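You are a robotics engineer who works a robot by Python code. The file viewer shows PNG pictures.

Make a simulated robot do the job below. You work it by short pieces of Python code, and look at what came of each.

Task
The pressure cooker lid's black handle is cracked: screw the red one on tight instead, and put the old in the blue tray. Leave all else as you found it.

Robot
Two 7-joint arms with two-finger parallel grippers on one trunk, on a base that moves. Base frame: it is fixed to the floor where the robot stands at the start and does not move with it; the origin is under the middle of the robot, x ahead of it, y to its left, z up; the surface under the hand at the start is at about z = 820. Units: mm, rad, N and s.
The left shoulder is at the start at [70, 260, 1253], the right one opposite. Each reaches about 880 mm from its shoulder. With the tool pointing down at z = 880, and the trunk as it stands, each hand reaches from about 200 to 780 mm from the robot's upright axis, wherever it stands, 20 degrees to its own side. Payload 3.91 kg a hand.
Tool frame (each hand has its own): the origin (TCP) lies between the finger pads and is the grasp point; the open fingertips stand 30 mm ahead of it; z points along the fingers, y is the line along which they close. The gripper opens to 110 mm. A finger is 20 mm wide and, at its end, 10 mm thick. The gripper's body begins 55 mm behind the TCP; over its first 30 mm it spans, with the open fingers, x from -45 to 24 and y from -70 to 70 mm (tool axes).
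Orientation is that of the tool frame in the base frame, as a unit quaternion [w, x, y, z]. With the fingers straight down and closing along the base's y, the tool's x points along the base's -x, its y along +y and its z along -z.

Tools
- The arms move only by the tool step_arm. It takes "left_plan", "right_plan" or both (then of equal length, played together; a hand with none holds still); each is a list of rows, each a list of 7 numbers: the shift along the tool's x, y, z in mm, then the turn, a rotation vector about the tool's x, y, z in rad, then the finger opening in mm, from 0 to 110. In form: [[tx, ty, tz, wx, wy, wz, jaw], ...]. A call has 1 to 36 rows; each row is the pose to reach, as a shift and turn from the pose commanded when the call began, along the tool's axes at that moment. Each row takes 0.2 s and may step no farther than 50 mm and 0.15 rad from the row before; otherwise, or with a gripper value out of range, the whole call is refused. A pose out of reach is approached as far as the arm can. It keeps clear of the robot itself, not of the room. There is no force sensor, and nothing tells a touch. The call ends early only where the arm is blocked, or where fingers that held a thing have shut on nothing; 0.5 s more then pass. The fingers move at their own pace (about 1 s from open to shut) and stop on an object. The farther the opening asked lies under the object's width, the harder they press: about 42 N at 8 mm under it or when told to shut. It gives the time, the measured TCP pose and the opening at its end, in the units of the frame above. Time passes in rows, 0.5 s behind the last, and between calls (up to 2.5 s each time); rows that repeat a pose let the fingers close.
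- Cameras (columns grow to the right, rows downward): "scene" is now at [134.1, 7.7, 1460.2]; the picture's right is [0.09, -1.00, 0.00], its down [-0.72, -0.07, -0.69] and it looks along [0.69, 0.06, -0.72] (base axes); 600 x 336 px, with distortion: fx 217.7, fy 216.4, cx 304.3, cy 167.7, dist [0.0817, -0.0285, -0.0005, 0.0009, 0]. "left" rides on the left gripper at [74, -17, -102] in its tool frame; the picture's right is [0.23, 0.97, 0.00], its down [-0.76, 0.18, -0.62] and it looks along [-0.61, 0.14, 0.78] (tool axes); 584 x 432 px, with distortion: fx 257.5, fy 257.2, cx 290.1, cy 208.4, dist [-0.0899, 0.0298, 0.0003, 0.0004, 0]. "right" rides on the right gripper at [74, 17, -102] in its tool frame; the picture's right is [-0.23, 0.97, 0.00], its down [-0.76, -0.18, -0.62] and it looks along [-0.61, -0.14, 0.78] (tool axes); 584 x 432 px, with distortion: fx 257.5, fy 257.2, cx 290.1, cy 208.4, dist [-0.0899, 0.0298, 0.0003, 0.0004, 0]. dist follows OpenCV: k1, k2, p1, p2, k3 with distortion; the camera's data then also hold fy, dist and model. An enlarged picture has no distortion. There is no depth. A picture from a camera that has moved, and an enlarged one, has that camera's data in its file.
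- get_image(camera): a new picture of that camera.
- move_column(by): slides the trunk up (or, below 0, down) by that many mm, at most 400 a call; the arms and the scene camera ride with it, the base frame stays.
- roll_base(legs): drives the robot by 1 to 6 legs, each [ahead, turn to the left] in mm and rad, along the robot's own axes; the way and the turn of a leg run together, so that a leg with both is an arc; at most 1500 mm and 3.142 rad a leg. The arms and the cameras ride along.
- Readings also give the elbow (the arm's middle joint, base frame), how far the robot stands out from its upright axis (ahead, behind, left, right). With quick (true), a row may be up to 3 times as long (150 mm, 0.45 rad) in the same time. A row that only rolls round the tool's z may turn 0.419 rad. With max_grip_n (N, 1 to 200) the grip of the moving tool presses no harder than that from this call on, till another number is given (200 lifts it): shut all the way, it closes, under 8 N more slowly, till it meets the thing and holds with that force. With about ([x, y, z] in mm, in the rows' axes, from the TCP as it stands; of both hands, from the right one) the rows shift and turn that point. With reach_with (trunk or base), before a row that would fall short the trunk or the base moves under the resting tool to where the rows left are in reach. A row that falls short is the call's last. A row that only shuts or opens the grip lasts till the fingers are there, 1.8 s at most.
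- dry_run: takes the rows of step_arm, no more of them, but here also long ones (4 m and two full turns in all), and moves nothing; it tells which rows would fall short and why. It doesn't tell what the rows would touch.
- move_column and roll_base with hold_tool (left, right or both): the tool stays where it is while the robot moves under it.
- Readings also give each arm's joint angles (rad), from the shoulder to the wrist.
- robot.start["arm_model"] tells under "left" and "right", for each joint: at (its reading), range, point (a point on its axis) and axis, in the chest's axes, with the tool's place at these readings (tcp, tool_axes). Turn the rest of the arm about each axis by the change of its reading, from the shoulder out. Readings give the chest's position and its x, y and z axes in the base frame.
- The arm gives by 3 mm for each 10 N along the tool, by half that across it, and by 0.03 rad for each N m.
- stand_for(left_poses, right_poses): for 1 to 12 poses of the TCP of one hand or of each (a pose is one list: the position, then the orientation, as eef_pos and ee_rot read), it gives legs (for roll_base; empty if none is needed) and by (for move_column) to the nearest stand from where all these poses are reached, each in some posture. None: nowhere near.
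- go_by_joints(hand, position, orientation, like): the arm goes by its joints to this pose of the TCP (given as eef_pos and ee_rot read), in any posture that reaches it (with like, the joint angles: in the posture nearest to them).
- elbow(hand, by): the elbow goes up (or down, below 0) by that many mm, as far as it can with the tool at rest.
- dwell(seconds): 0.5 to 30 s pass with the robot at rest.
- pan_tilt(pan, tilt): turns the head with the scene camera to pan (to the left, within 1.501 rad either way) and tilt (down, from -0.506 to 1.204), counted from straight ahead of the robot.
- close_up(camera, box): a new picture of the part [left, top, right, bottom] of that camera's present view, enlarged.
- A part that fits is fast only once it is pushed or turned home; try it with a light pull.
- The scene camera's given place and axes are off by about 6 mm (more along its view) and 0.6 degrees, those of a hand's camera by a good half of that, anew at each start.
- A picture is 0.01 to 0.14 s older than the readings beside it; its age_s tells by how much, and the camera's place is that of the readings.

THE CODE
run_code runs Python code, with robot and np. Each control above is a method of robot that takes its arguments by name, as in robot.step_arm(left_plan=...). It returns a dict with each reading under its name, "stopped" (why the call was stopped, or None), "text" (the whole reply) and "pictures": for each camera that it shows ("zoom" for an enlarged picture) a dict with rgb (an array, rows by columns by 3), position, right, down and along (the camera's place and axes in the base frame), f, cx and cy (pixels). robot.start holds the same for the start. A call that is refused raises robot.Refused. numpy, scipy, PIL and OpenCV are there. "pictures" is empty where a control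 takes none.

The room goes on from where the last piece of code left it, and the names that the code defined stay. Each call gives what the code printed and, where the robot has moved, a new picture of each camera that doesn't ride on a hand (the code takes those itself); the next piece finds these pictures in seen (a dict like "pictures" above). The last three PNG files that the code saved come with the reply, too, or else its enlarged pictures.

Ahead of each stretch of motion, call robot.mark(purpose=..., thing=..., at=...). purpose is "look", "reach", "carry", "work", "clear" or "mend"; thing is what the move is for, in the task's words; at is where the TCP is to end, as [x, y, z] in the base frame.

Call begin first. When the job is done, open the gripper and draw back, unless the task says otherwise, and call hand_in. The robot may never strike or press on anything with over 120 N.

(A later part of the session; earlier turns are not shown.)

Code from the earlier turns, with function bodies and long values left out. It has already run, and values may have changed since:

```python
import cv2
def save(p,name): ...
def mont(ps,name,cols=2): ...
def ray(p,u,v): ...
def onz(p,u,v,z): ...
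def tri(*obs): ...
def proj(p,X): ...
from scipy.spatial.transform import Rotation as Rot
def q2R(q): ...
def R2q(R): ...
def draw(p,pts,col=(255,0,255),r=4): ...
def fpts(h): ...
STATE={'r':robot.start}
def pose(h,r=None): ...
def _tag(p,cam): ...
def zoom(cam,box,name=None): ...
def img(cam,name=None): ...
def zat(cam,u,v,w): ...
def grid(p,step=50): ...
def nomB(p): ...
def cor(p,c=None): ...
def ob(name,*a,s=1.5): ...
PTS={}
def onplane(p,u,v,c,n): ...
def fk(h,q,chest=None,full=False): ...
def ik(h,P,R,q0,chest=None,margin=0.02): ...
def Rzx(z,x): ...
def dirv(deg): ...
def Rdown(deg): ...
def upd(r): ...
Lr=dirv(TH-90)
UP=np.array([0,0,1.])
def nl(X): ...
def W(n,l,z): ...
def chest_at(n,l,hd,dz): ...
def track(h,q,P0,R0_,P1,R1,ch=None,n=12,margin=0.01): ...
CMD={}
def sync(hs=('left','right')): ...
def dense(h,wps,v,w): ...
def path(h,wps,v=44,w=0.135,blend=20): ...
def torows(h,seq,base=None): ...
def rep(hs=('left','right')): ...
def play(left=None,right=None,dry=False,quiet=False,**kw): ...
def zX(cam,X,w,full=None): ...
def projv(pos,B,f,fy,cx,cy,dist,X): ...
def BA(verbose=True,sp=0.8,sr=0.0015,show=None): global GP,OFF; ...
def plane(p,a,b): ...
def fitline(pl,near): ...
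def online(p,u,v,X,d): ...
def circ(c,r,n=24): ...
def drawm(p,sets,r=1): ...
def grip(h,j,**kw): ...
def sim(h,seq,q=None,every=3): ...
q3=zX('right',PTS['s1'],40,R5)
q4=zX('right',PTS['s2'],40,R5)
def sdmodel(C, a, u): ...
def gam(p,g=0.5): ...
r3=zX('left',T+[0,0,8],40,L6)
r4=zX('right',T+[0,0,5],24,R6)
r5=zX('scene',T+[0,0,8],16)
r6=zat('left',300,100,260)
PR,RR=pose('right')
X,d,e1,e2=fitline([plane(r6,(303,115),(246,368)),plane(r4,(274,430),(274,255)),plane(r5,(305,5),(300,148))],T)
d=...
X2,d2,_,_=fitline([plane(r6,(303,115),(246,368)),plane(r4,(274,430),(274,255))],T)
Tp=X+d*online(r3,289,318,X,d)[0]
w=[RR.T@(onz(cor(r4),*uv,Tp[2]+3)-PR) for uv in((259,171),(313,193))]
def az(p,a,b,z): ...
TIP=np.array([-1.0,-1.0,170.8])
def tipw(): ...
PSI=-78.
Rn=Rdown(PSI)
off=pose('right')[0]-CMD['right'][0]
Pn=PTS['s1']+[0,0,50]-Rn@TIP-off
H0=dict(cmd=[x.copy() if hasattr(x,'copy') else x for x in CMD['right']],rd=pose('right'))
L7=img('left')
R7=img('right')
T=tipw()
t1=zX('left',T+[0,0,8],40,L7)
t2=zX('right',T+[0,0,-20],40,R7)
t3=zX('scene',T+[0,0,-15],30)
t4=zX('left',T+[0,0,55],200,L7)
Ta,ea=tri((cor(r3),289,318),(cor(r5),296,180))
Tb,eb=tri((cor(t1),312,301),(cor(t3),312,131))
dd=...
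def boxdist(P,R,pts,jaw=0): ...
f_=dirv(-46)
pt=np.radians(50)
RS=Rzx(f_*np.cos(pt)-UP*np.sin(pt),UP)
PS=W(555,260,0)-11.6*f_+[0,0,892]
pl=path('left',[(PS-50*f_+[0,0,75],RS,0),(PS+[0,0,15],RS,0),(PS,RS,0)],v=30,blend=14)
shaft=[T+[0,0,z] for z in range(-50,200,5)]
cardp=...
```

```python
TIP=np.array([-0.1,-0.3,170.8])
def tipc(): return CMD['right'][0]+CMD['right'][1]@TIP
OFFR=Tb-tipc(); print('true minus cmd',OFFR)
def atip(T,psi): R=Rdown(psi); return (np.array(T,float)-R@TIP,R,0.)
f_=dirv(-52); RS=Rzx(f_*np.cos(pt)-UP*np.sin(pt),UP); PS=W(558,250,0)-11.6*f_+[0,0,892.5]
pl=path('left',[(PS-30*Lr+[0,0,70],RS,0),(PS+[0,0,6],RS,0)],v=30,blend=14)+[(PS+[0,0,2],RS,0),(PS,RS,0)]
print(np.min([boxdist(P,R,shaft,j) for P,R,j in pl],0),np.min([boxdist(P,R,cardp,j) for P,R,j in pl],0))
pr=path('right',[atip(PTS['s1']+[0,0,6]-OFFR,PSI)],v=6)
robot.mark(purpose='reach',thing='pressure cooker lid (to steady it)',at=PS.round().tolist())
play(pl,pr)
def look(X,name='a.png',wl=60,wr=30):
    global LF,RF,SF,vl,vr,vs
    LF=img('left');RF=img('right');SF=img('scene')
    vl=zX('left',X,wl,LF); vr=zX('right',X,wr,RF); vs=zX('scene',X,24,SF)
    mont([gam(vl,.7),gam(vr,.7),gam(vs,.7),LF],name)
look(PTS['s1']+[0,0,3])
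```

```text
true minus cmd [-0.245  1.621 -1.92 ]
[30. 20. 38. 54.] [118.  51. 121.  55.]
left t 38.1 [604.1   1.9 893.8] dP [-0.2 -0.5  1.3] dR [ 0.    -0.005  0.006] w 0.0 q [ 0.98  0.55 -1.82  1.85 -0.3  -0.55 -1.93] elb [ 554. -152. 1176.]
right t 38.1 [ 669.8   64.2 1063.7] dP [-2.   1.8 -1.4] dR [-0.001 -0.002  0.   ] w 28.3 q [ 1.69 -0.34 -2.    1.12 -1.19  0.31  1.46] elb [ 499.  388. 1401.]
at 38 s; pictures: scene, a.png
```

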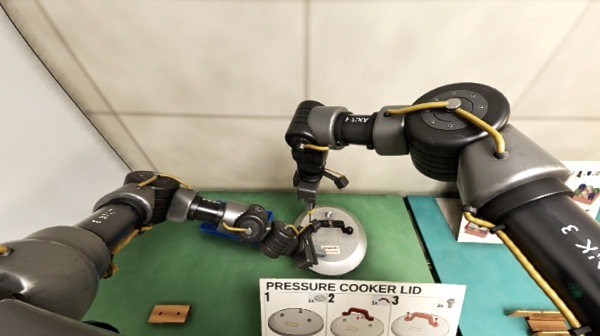

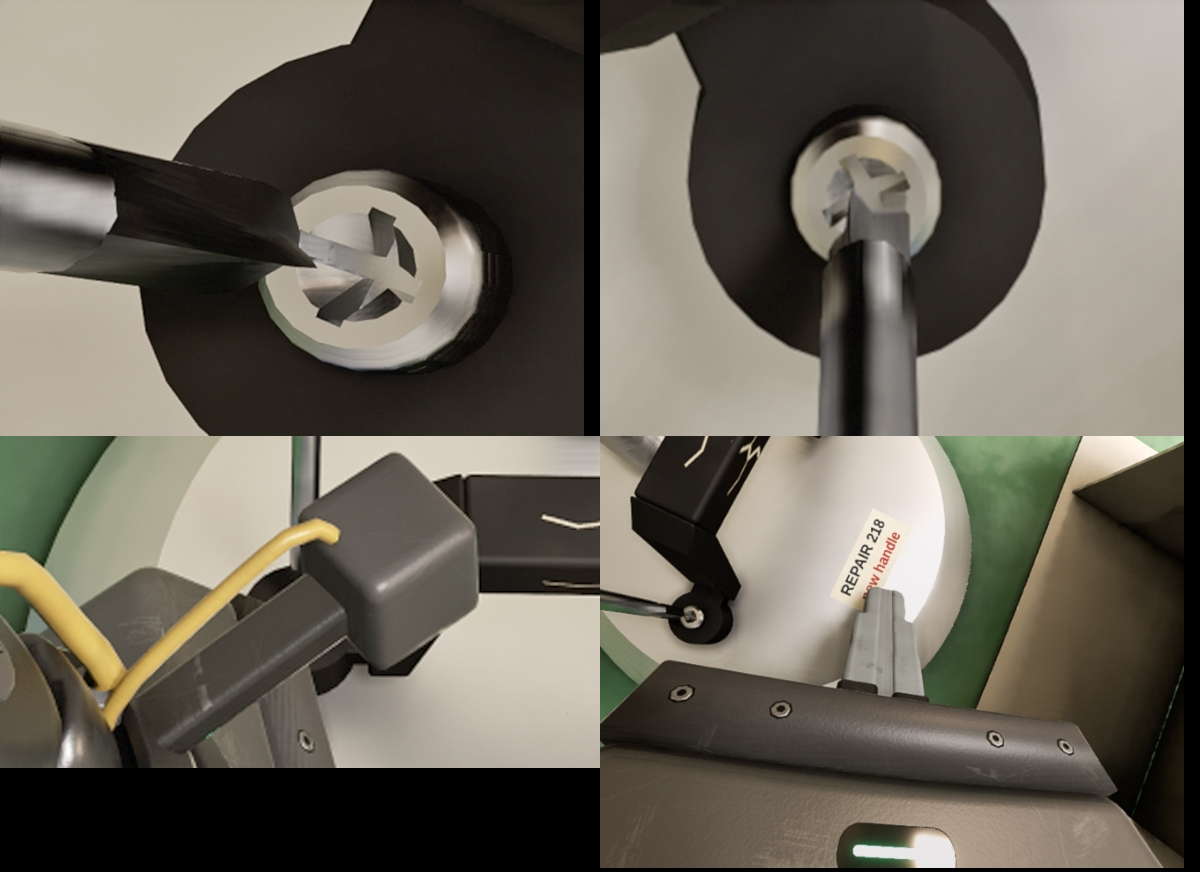

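```python
Pq,Rq=r4['tools']['right']; u=proj(cor(r4),Pq+Rq@[0.785,-0.99,170.8]); print(u)
TIPN=(u-[r4['cx'],r4['cy']])/r4['f']; WN=(np.array([259,171])-[r4['cx'],r4['cy']])/r4['f']
def tippx(p): return TIPN*p['f']+[p['cx'],p['cy']]
print('wing corner expected',WN*vr['f']+[vr['cx'],vr['cy']],'tip',tippx(vr))
def rel(tl,sl,sr):
    T,e1=tri((cor(vl),*tl),(cor(vr),*tippx(vr))); S,e2=tri((cor(vl),*sl),(cor(vr),*sr)); print('tip',T,e1,'screw',S,e2,'screw-tip',S-T); return S-T
D=rel((316,266),(358,267),(266,194))
print(az(vl,(381,212),(329,322),886))
```

```text
[276.071 196.979]
wing corner expected [253.2 189.7] tip [270.271 215.679]
tip [673.244  67.001 881.665] [0.87, 0.87] screw [673.558  66.615 878.129] [1.02, 1.02] screw-tip [ 0.314 -0.386 -3.537]
(115.8, 6.4)
at 38 s; pictures: none, as the robot has not moved
```

```python
C1=tipc()+D   # commanded tip place that corresponds to top of screw 1
print(C1)
robot.mark(purpose='work',thing='left screw',at=atip(C1-[0,0,5],PSI)[0].round().tolist())
play(right=[atip(C1+[0,0,z],PSI) for z in(1.5,-1,-3,-5)])
SX=np.array([673.5,66.6,879.]); look(SX)
```

```text
[672.357  62.189 890.809]
right t 39.4 [ 671.2   64.3 1055.3] dP [-0.9  2.3 -1.3] dR [-0.001 -0.002  0.   ] w 28.3 q [ 1.67 -0.34 -2.02  1.1  -1.18  0.3   1.45] elb [ 500.  388. 1398.]
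at 39 s; pictures: scene, a.png
```

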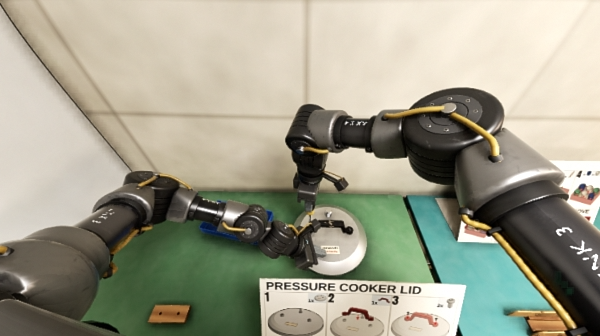

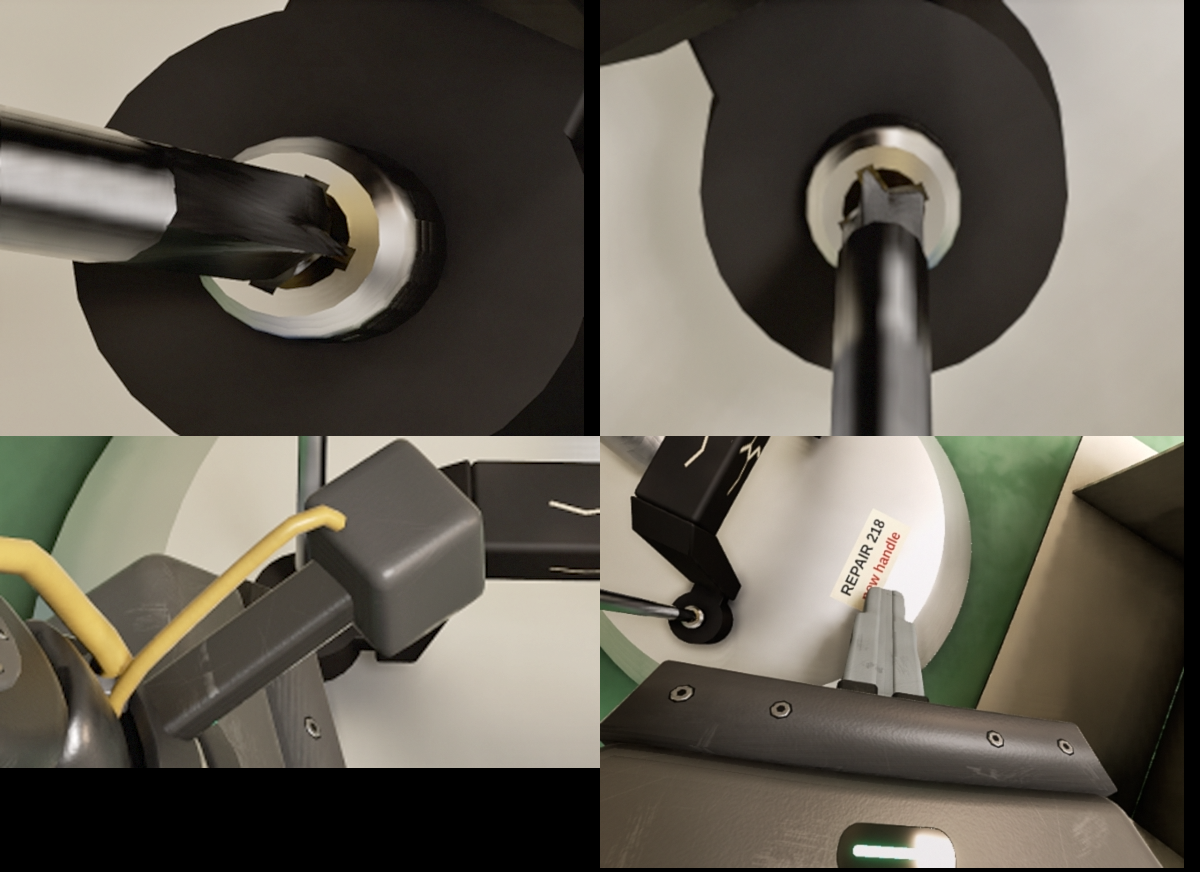

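```python
C1=C1-[0,0,2.5]
AX=CMD['right'][0].copy()   # wrist axis place
def ax(z,psi): return (np.array([AX[0],AX[1],z+170.8]),Rdown(psi),0.)
zc=882.5
play(right=[ax(zc,PSI),ax(zc,PSI+4),ax(zc,PSI+12),ax(zc,PSI+24),ax(zc,PSI+38),ax(zc,PSI+50)]); PSI+=50
def look(X,name='a.png',wl=60,wr=30,full=False):
    global LF,RF,vl,vr
    LF=img('left');RF=img('right')
    vl=zX('left',X,wl,LF); vr=zX('right',X,wr,RF)
    if name: mont([gam(vl,.7),gam(vr,.7)]+([LF,RF] if full else []),name)
look(SX)
```

```text
right t 41.1 [ 670.2   63.2 1055.8] dP [-1.9  1.2  2.5] dR [ 0.     0.    -0.002] w 28.3 q [ 1.71 -0.35 -2.09  1.13 -1.1   0.36  0.64] elb [ 498.  383. 1410.]
at 41 s; pictures: scene, a.png
```

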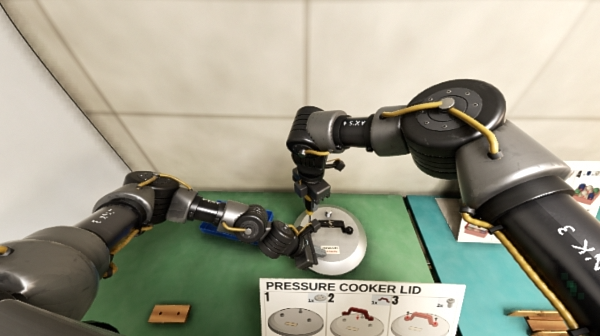

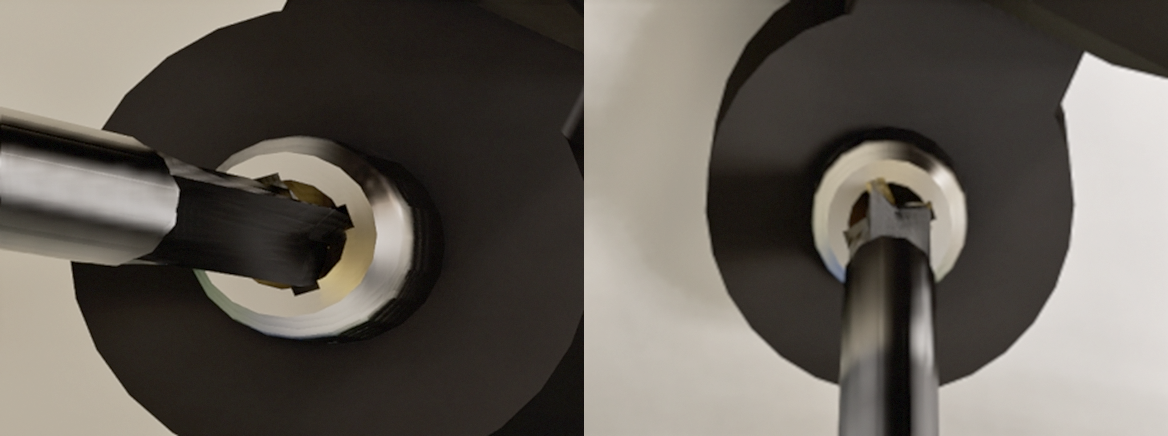

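```python
def roll(z0,z1,a,b,step=23.5):
    n=int(np.ceil(abs(b-a)/step+1)); w=np.ones(n); w[0]=w[-1]=0.5; s=np.cumsum(w)/w.sum()
    return [ax(z0+(z1-z0)*k,a+(b-a)*k) for k in s]
def torows(h,seq,base=None):
    P0,R0_,_=base or CMD[h]; out=[]; prev=np.zeros(3)
    for P,R,j in seq:
        rv=Rot.from_matrix(R0_.T@R).as_rotvec(); th=np.linalg.norm(rv)
        if th>1e-6:
            alt=rv*(1-2*np.pi/th)
            if np.linalg.norm(alt-prev)<np.linalg.norm(rv-prev): rv=alt
        prev=rv; out.append([round(float(x),5) for x in list(R0_.T@(P-P0))+list(rv)+[min(110,max(0,j))]])
    return out
v0=vl
try:
    play(right=roll(zc,zc,PSI,150)+[ax(889,148),ax(892,146),ax(892,140)]+roll(892,892,140,-128)); PSI=-128
except robot.Refused as e: print('refused',e)
look(SX)
```

```text
right t 46.6 [ 671.1   63.4 1063.1] dP [-1.   1.4  0.3] dR [0.    0.    0.001] w 28.3 q [ 1.64 -0.33 -1.92  1.08 -1.27  0.23  2.28] elb [ 503.  393. 1386.]
at 47 s; pictures: scene, a.png
```

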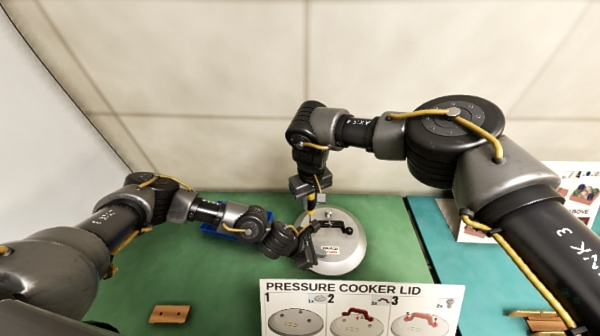

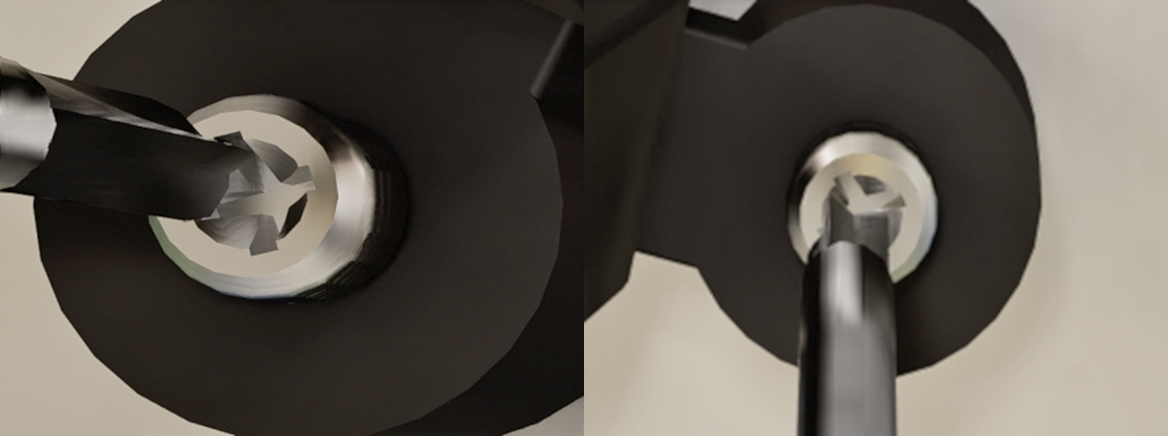

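```python
print('wing corner expected',WN*vr['f']+[vr['cx'],vr['cy']],'tip',tippx(vr))
def nrm(p,u,v): return (np.array([u,v])-[p['cx'],p['cy']])/p['f']
def warp(p,ref):
    s=ref['f']/p['f']; M=np.array([[s,0,ref['cx']-s*p['cx']],[0,s,ref['cy']-s*p['cy']]])
    return cv2.warpAffine(np.asarray(p['rgb']).astype(np.uint8),M,ref['rgb'].shape[1::-1])
print(nrm(r4,274,430)*vr['f']+[vr['cx'],vr['cy']])
wide=zat('right',288,170,150); 
mont([grid(gam(warp(v0,vl),.6)),grid(gam(vl,.6)),grid(gam(warp(t2,vr),.6)),grid(gam(vr,.6))],'a.png')
```

```text
wing corner expected [247.5 193.5] tip [264.571 219.479]
[262.5 452.5]
at 47 s; pictures: a.png
```

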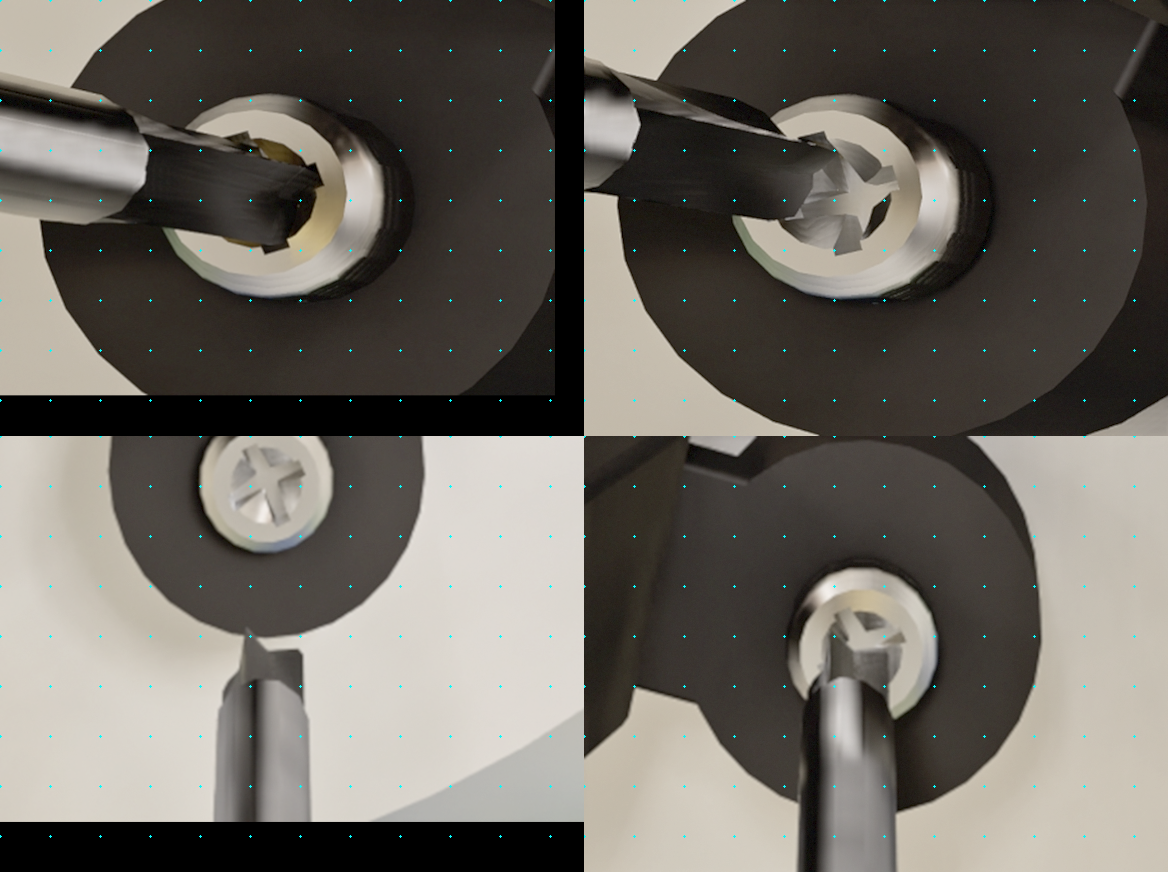

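```python
AX=AX+[-0.5,0.5,0]
UL=proj(cor(LF),SX); UR=proj(cor(RF),SX); print(UL,UR)
def snap(wl=60,wr=30):
    global vl,vr
    vl=zat('left',*UL,wl); vr=zat('right',*UR,wr); return vl,vr
def half(p,g=.7): a=gam(p,g); return cv2.resize(a,(a.shape[1]*2//3,a.shape[0]*2//3),interpolation=cv2.INTER_AREA)
ZC=886.2; DZ=0.6
def unstroke(pre=2.2,lift=5.5):
    global ZC
    z=ZC; ZC+=DZ
    r=play(right=[ax(z+2,-128),ax(z-pre,-128)]+roll(z-pre,ZC-pre,-128,150)+[ax(ZC+2,149),ax(ZC+lift,146)]+roll(ZC+lift,ZC+lift,146,-128),quiet=True)
    print('t',r['time'],'ZC',round(ZC,1),'w',r['right_width'],'q',np.round(r['right_joint angles'],2)); return r
log=[snap()]
for i in range(3):
    r=unstroke(); log.append(snap())
    if r['stopped']: break
mont([half(l[0]) for l in log]+[half(l[1]) for l in log],'a.png',cols=len(log))
```

```text
[ 94.158 183.446] [290.395 103.097]
t 53.1 ZC 886.8 w 28.3 q [ 1.64 -0.32 -1.91  1.08 -1.28  0.22  2.27]
t 59.6 ZC 887.4 w 28.3 q [ 1.64 -0.32 -1.92  1.08 -1.28  0.23  2.28]
t 66.0 ZC 888.0 w 28.3 q [ 1.65 -0.33 -1.92  1.08 -1.27  0.24  2.28]
at 66 s; pictures: scene, a.png
```

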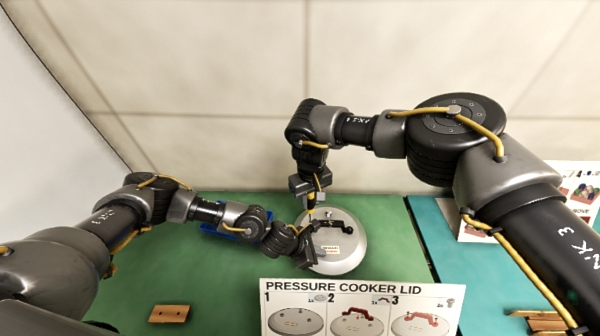

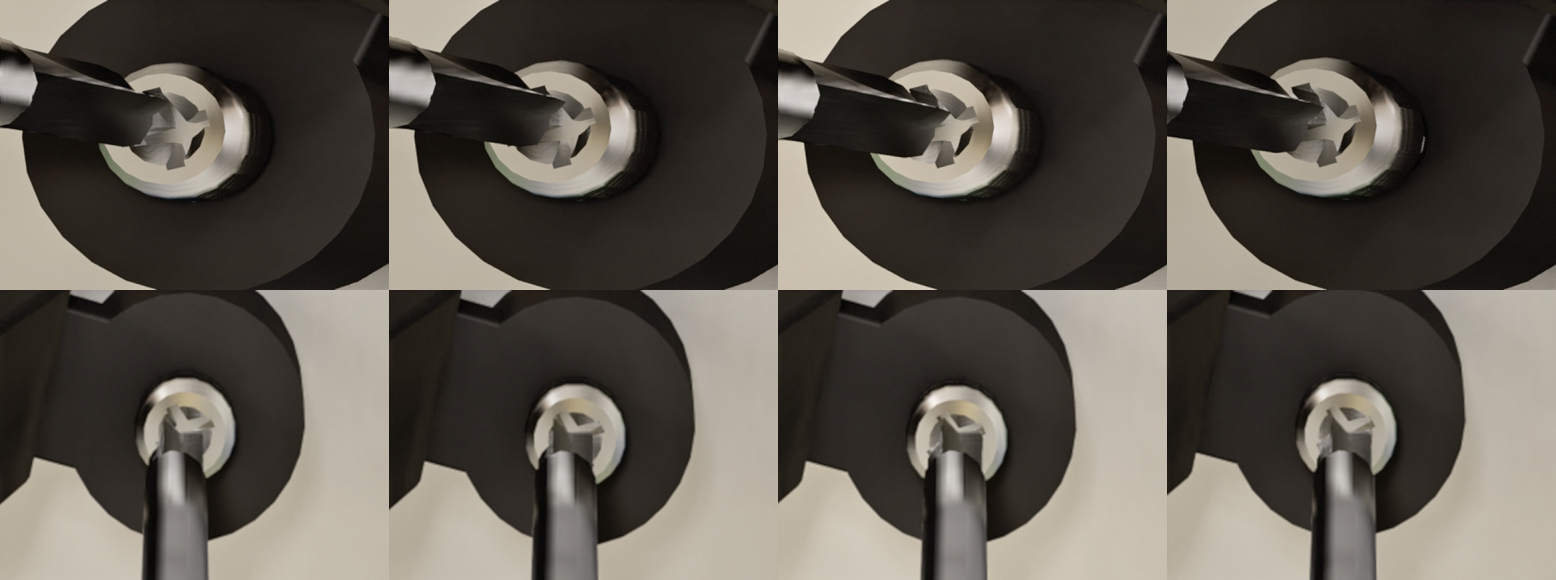

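```python
def shift(a,b,box):
    A=cv2.cvtColor(gam(a,.7),cv2.COLOR_RGB2GRAY);B=cv2.cvtColor(gam(b,.7),cv2.COLOR_RGB2GRAY); x0,y0,x1,y1=[int(v) for v in box]
    m=cv2.matchTemplate(B,A[y0:y1,x0:x1],cv2.TM_CCOEFF_NORMED); _,s,_,l=cv2.minMaxLoc(m); return l[0]-x0,l[1]-y0,round(s,2)
print('px per mm up',proj(cor(vl),SX+[0,0,7])-proj(cor(vl),SX+[0,0,6]))
hb=np.array([255,110,380,300]); fb=[10,230,130,420]
for a,b in zip(log,log[1:]):
    s=shift(a[0],b[0],hb); print(s,shift(a[0],b[0],fb)); hb+=[s[0],s[1]]*2
log=[log[-1]]
for i in range(4):
    r=unstroke(); log.append(snap()); s=shift(log[-2][0],vl,hb); f=shift(log[-2][0],vl,fb); hb+=[s[0],s[1]]*2; print(s,f)
    if r['stopped'] or not(-15<s[0]-f[0]<-5) or s[2]<0.85: break
mont([half(l[0]) for l in log[1:]]+[half(l[1]) for l in log[1:]],'a.png',cols=len(log)-1)
```

```text
px per mm up [-12.805  -2.323]
(-5, -2, 0.99) (5, 0, 1.0)
(-9, -1, 0.98) (0, 1, 1.0)
(-10, -2, 0.98) (0, 0, 1.0)
t 72.5 ZC 888.6 w 28.3 q [ 1.65 -0.33 -1.93  1.09 -1.26  0.24  2.3 ]
(-9, -2, 0.94) (0, 1, 0.99)
t 78.9 ZC 889.2 w 28.3 q [ 1.65 -0.33 -1.92  1.08 -1.28  0.23  2.28]
(-10, -2, 0.97) (-1, 0, 0.99)
t 85.3 ZC 889.8 w 28.3 q [ 1.65 -0.32 -1.91  1.08 -1.28  0.23  2.28]
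(-1, -5, 0.95) (3, 2, 0.98)
at 85 s; pictures: scene, a.png
```

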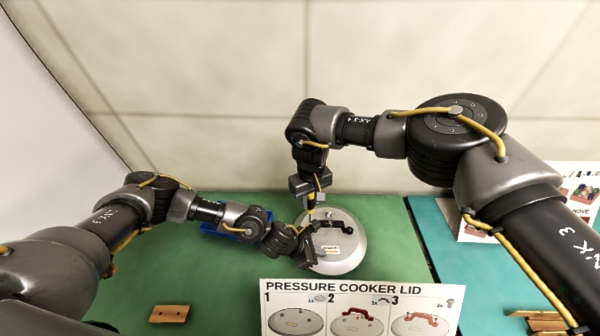

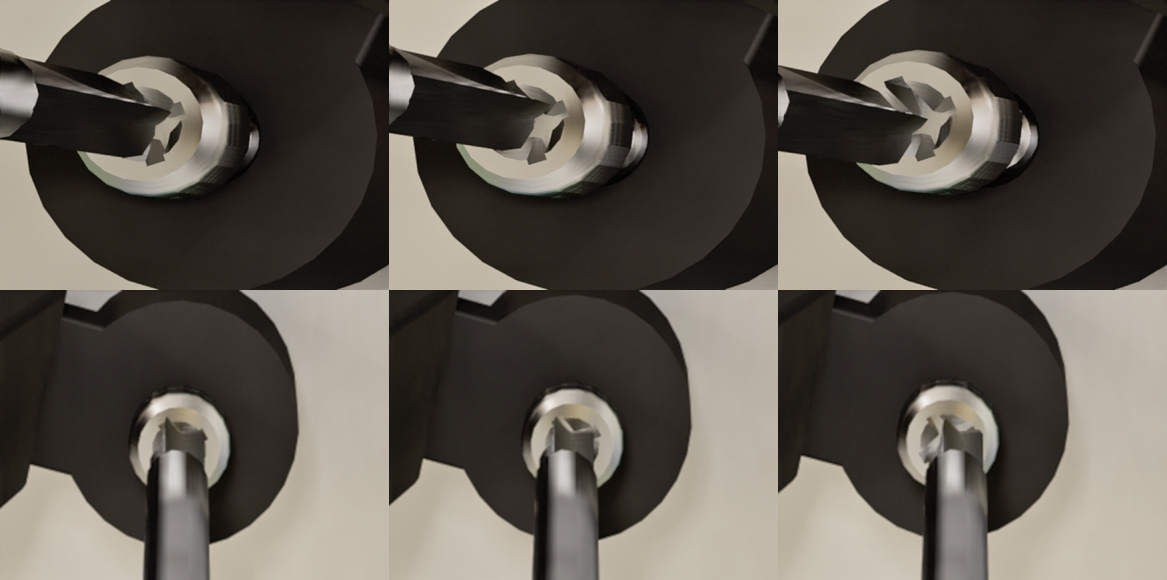

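```python
AX1=AX.copy(); lastlog=log
AX2=AX1+(PTS['s2']-PTS['s1'])*[1,1,0]
a=ax(950,-118); AX=AX2.copy(); b=ax(950,-85); c=ax(893,-78); PSI=-78
pr=path('right',[a,b,c],v=25,blend=12)
print([nl(P)[1:].round().tolist() for P,_,_ in pr])
robot.mark(purpose='reach',thing='right screw',at=c[0].round().tolist())
play(right=pr)
snap(); SF=img('scene'); vs=zX('scene',PTS['s2']+[0,0,4],20,SF); US=proj(cor(SF),PTS['s2']+[0,0,4])
print(tippx(vr)); mont([gam(vl,.7),grid(gam(vr,.7)),grid(gam(vs,.7)),gam(lastlog[-2][0],.7)],'a.png')
```

```text
[[210.0, 1077.0], [210.0, 1098.0], [214.0, 1117.0], [235.0, 1121.0], [260.0, 1121.0], [282.0, 1121.0], [304.0, 1121.0], [328.0, 1121.0], [348.0, 1116.0], [350.0, 1096.0], [350.0, 1074.0], [350.0, 1064.0]]
right t 88.1 [ 723.   -64.6 1063.1] dP [-5.9  0.6 -0.7] dR [0.    0.    0.002] w 28.3 q [ 1.76 -0.01 -2.1   1.44 -1.07  0.26  1.44] elb [ 501.  515. 1428.]
[264.571 219.479]
at 88 s; pictures: scene, a.png
```

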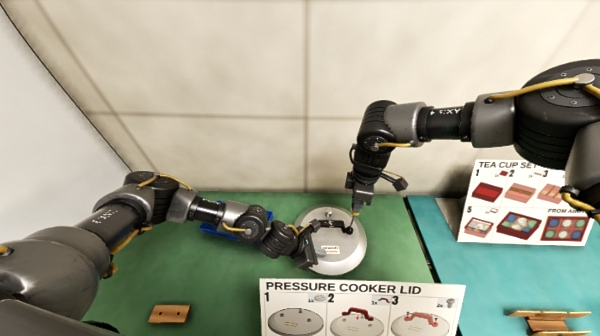

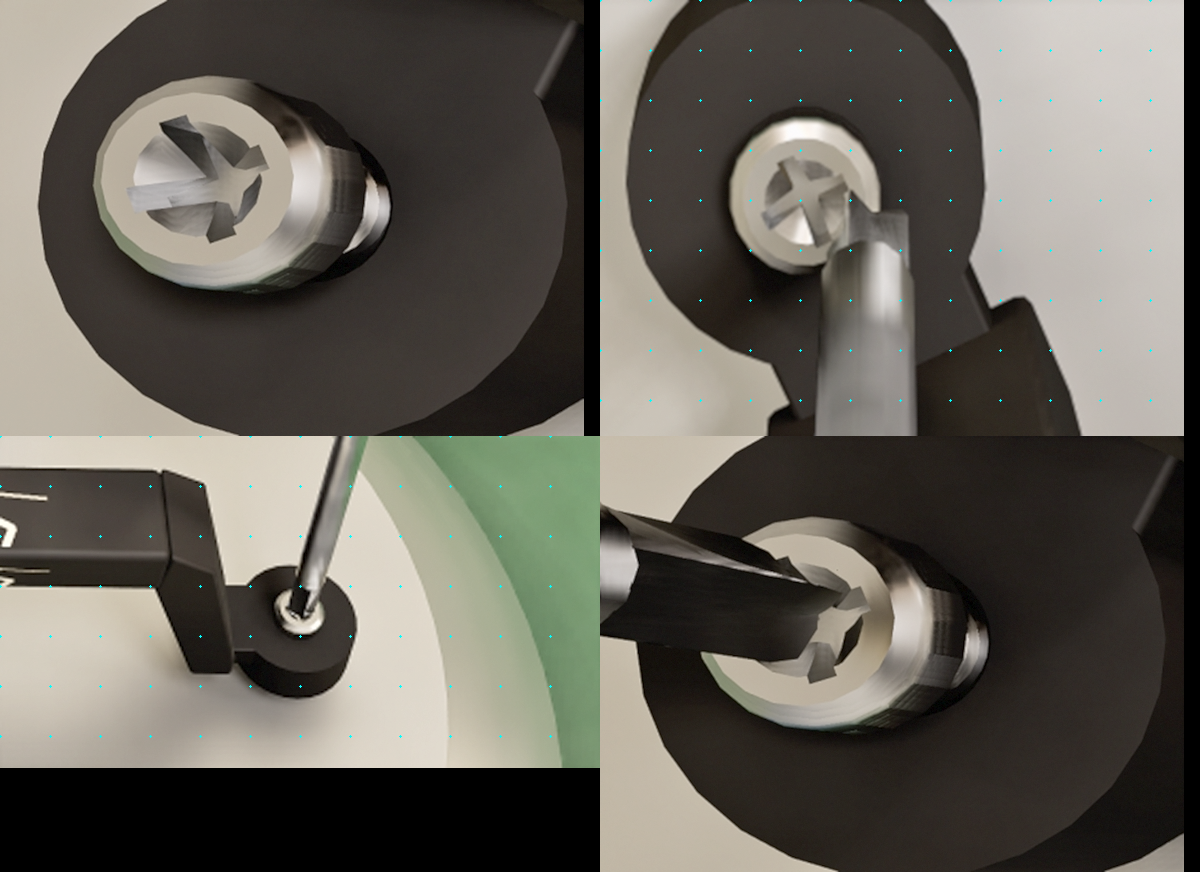

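```python
old=vr; snap(); vs=zat('scene',*US,20); print(old['position'],vr['position'])
mont([grid(gam(vr,.7)),grid(gam(vs,.7))],'a.png'); print(STATE['r']['text'])
```

```text
[ 724.5 -139.9 1165.4] [ 724.5 -139.9 1165.4]
time: 88.1
left_eef_pos: [604.4, 1.6, 893.7]
left_ee_rot: [0.149, 0.844, -0.41, 0.311]
left_width: 0.0
left_joint angles: [0.977, 0.552, -1.815, 1.845, -0.293, -0.545, -1.934]
left_elbow: [448.8, 362.3, 1178.7]
right_eef_pos: [723.0, -64.6, 1063.1]
right_ee_rot: [0.0, 0.778, -0.629, 0.0]
right_width: 28.3
right_joint angles: [1.761, -0.007, -2.1, 1.442, -1.066, 0.257, 1.435]
right_elbow: [665.2, -272.6, 1428.5]
right joints allow a turn about the tool's z of: [1.745, -4.712]
trunk travel left (down, up): [-882.0, 58.0]
robot x, y, heading: [179.1, -127.7, 0.184]
stands out: [600.0, 284.0, 503.0, 327.0]
chest position: [182.9, -126.4, 1372.7]
chest axes: [[0.983, 0.1835, 0.0003], [-0.1835, 0.983, -0.0001], [-0.0004, 0.0001, 1.0]]
head pan, tilt: [0.251, 0.801]
at 88 s; pictures: a.png
```

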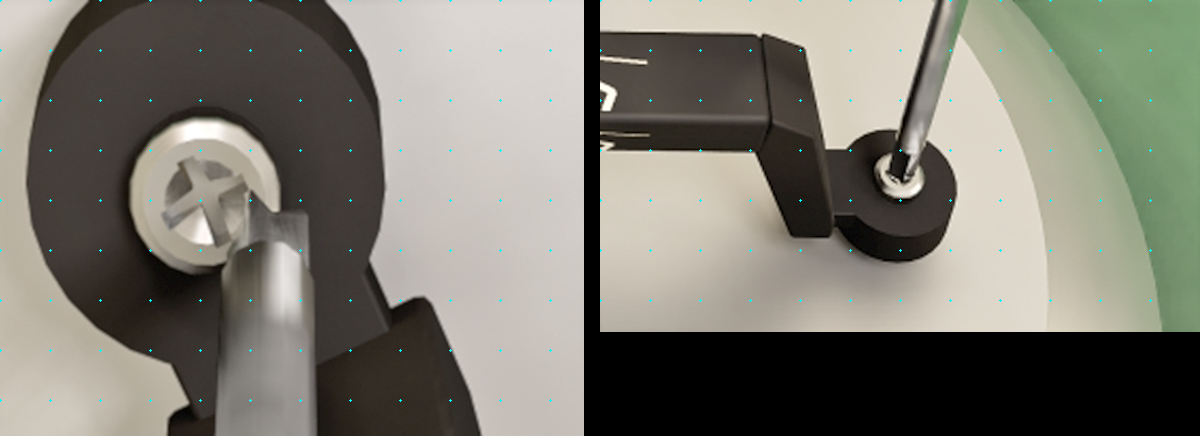

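```python
print(az(vr,(184,159),(225,244),886),az(vr,(164,222),(244,180),886))
def roff(su,sv,h):
    c=cor(vr); P,R=pose('right'); zt=P[2]-170.8
    return (onz(c,su,sv,zt-h)-onz(c,*tippx(vr),zt))*[1,1,0]
d=roff(204,201.5,4.7); print(d)
AX=AX+d; PSI=-75
play(right=[ax(892,PSI),ax(891,PSI)])
snap(); vs=zat('scene',*US,20); mont([grid(gam(vr,.7)),grid(gam(vs,.7))],'a.png')
```

```text
(115.2, 6.5) (-154.4, 6.5)
[ 4.356  0.048 -0.   ]
right t 88.8 [ 728.6  -63.1 1060. ] dP [-4.6  2.1 -1.8] dR [-0.002  0.001  0.002] w 28.3 q [ 1.76 -0.02 -2.11  1.41 -1.06  0.27  1.37] elb [ 500.  512. 1429.]
at 89 s; pictures: scene, a.png
```

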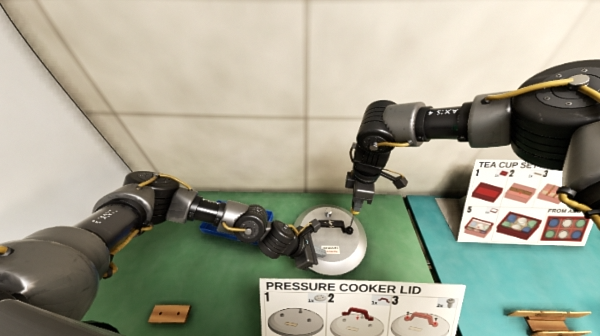

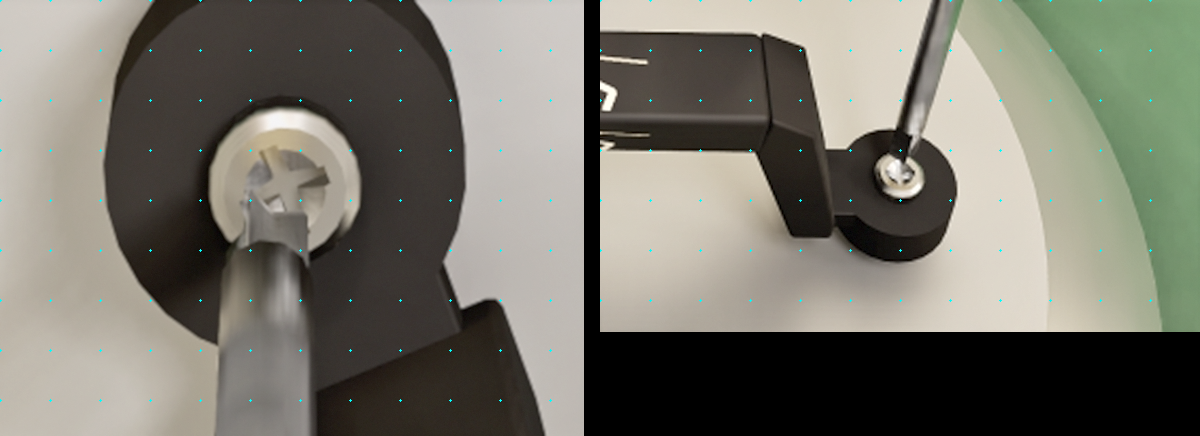

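```python
d=roff(284,191,1.8); print(d, pose('right')[0]+d)
AX=AX+d*0.9; PSI=-76
robot.mark(purpose='work',thing='right screw',at=ax(883,PSI)[0].round().tolist())
play(right=[ax(891,PSI),ax(889,PSI),ax(886,PSI)])
snap(); vs=zat('scene',*US,20); mont([grid(gam(vr,.7)),grid(gam(vs,.7))],'a.png')
```

```text
[-1.325 -1.476 -0.   ] [ 727.275  -64.576 1060.   ]
right t 89.8 [ 727.7  -65.4 1056.7] dP [-4.3  1.1 -0.1] dR [ 0.002 -0.001 -0.001] w 28.3 q [ 1.75 -0.01 -2.11  1.42 -1.05  0.26  1.39] elb [ 500.  514. 1425.]
at 90 s; pictures: scene, a.png
```

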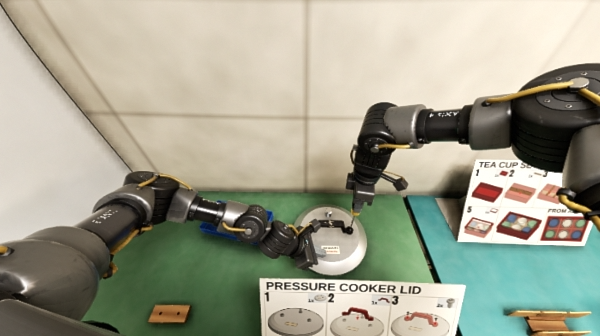

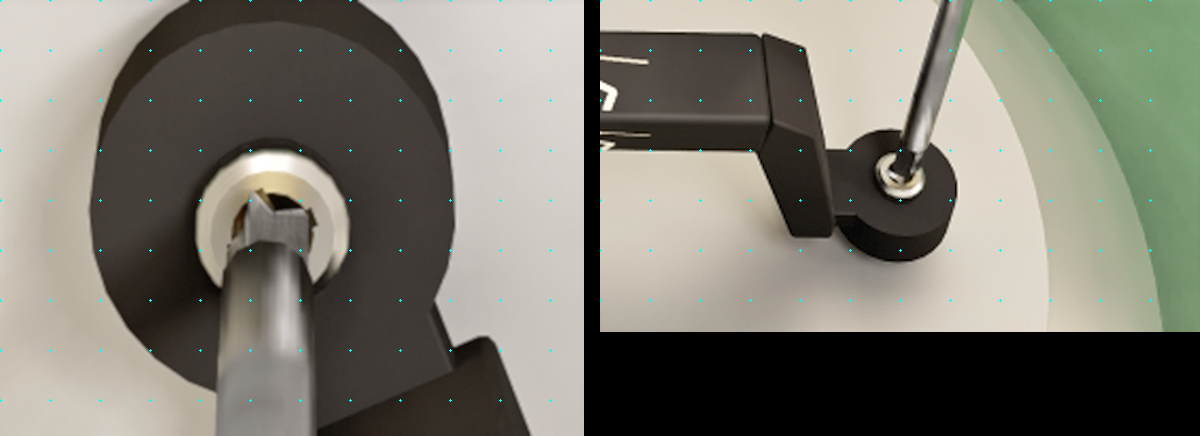

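```python
AX=AX+[-0.4,0.3,0]; zc=882.8
play(right=[ax(zc,PSI),ax(zc,PSI+4)]+roll(zc,zc+0.6,PSI+4,150)+[ax(889,149),ax(892,146)]+roll(892,892,146,-128))
snap(); vs=zat('scene',*US,20); mont([grid(gam(vr,.7)),grid(gam(vs,.7))],'a.png')
```

```text
right t 95.8 [ 731.8  -64.5 1061.1] dP [ 0.2  1.7 -1.7] dR [-0.005 -0.003  0.001] w 28.3 q [ 1.68  0.02 -1.96  1.38 -1.21  0.18  2.22] elb [ 499.  523. 1405.]
at 96 s; pictures: scene, a.png
```

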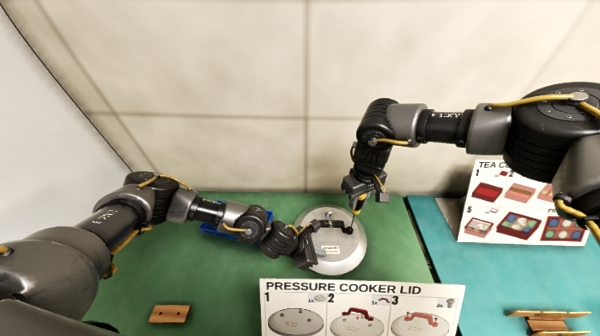

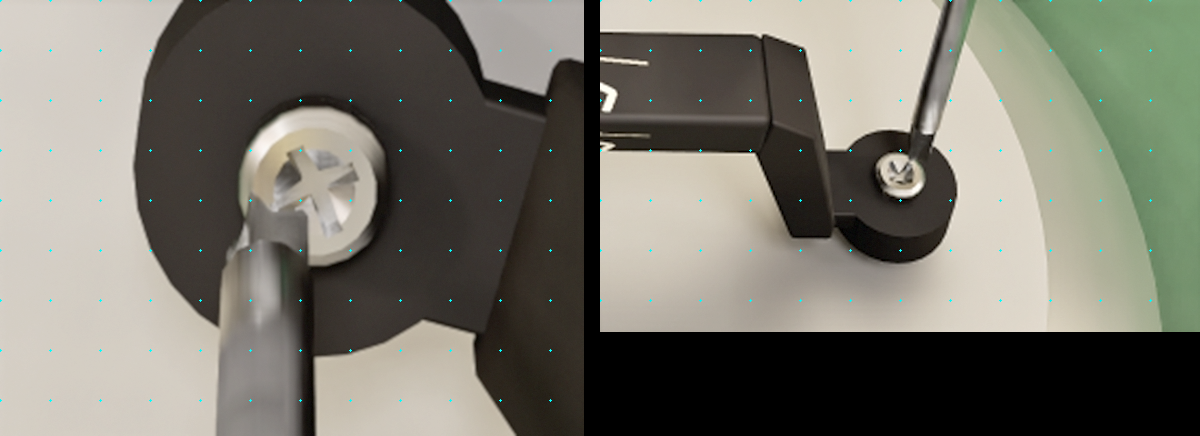

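```python
def findhead(p,r=73):
    g=cv2.cvtColor(gam(p,.7),cv2.COLOR_RGB2GRAY).astype(np.float32); g=np.clip((g-75)/40,0,1)*2-1
    tx,ty=tippx(p); m=np.ones_like(g); m[int(ty-35):,int(tx-55):int(tx+55)]=0
    yy,xx=np.mgrid[-125:126,-125:126]; rr=np.hypot(xx,yy/1.1)
    k=((rr<r)&(rr>r-22)).astype(np.float32)-((rr>r)&(rr<r+22)).astype(np.float32)
    s=cv2.filter2D(g*m,-1,k,borderType=cv2.BORDER_CONSTANT)/np.maximum(cv2.filter2D(m,-1,np.abs(k),borderType=cv2.BORDER_CONSTANT),0.6*np.abs(k).sum())
    _,v,_,l=cv2.minMaxLoc(s); return l[0],l[1]+5,round(v,2)
print(findhead(vr),[findhead(l[1]) for l in lastlog])
d=roff(*findhead(vr)[:2],2.3); print(d)
def unstroke(d,pre=2.2,lift=5.5,back=True):
    global ZC,AX
    z=ZC; ZC+=DZ; AX=AX+d; zl=CMD['right'][0][2]-170.8
    seq=([ax(zl,-128)] if np.linalg.norm(d)>1 else [])+[ax(z+2.5,-128),ax(z-pre,-128)]+roll(z-pre,ZC-pre,-128,150)+[ax(ZC+2,149),ax(ZC+lift,146)]
    r=play(right=seq+(roll(ZC+lift,ZC+lift,146,-128) if back else []),quiet=True)
    print('t',r['time'],'ZC',round(ZC,1),'w',r['right_width'],'dP',(pose('right')[0]-CMD['right'][0]).round(1)); return r
ZC=886.5; DZ=0.75; log=[]
for i in range(3):
    r=unstroke(d); snap(); vs=zat('scene',*US,12); log.append((vs,vr)); h=findhead(vr); d=roff(*h[:2],2.3); print(h,d)
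    if r['stopped'] or h[2]<0.7 or np.linalg.norm(d)>3: break
mont([half(l[0]) for l in log]+[half(l[1]) for l in log],'a.png',cols=len(log))
```

```text
(312, 191, 0.88) [(270, 219, 0.89), (271, 240, 0.9), (277, 234, 0.94), (257, 229, 0.87)]
[-3.089  1.776 -0.   ]
t 102.4 ZC 887.2 w 28.3 dP [-2.  -0.2 -1. ]
(256, 229, 0.89) [ 1.424  0.321 -0.   ]
t 109.1 ZC 888.0 w 28.3 dP [-0.8  0.8 -1.6]
(276, 202, 0.88) [-0.903  0.276 -0.   ]
t 115.6 ZC 888.8 w 28.3 dP [-1.6  1.6  1.2]
(262, 214, 0.88) [ 0.363  0.025 -0.   ]
at 116 s; pictures: scene, a.png
```

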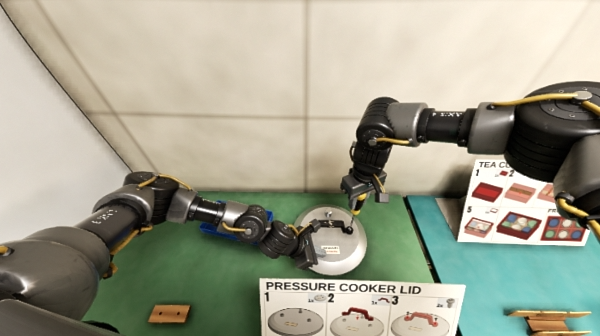

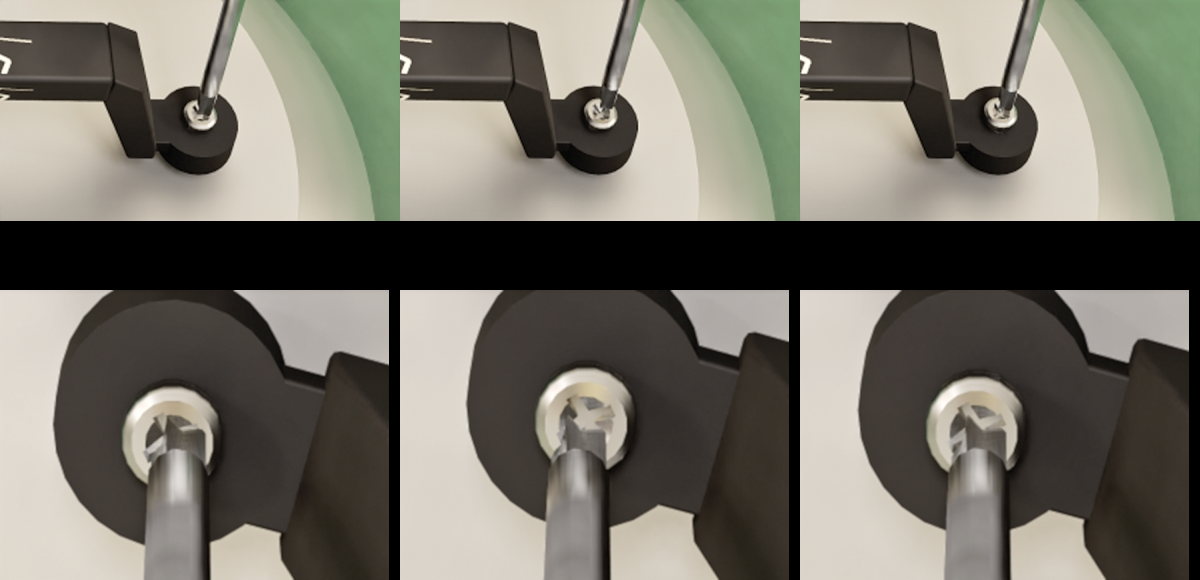

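```python
log=[log[-1]]
for i in range(3):
    r=unstroke(0.7*d,back=i<2); snap(); vs=zat('scene',*US,12); log.append((vs,vr)); h=findhead(vr); d=roff(*h[:2],2.3); print(h,d)
    if r['stopped'] or h[2]<0.7 or np.linalg.norm(d)>3: break
def crop(p,x0,y0,x1,y1,s=3,g=.6): return cv2.resize(gam(p,g)[y0:y1,x0:x1],None,fx=s,fy=s,interpolation=cv2.INTER_CUBIC)
mont([crop(l[0],240,125,370,245) for l in log]+[half(l[1]) for l in log],'a.png',cols=len(log))
```

```text
t 122.0 ZC 889.5 w 28.3 dP [-1.   1.5 -0.7]
(259, 203, 0.89) [-0.093 -0.616 -0.   ]
t 128.4 ZC 890.2 w 28.3 dP [-2.   1.9 -0.2]
(258, 202, 0.9) [-0.095 -0.709 -0.   ]
t 132.3 ZC 891.0 w 28.3 dP [-1.5  1.1 -1.5]
(275, 217, 0.78) [ 0.87   0.121 -0.   ]
at 132 s; pictures: scene, a.png
```

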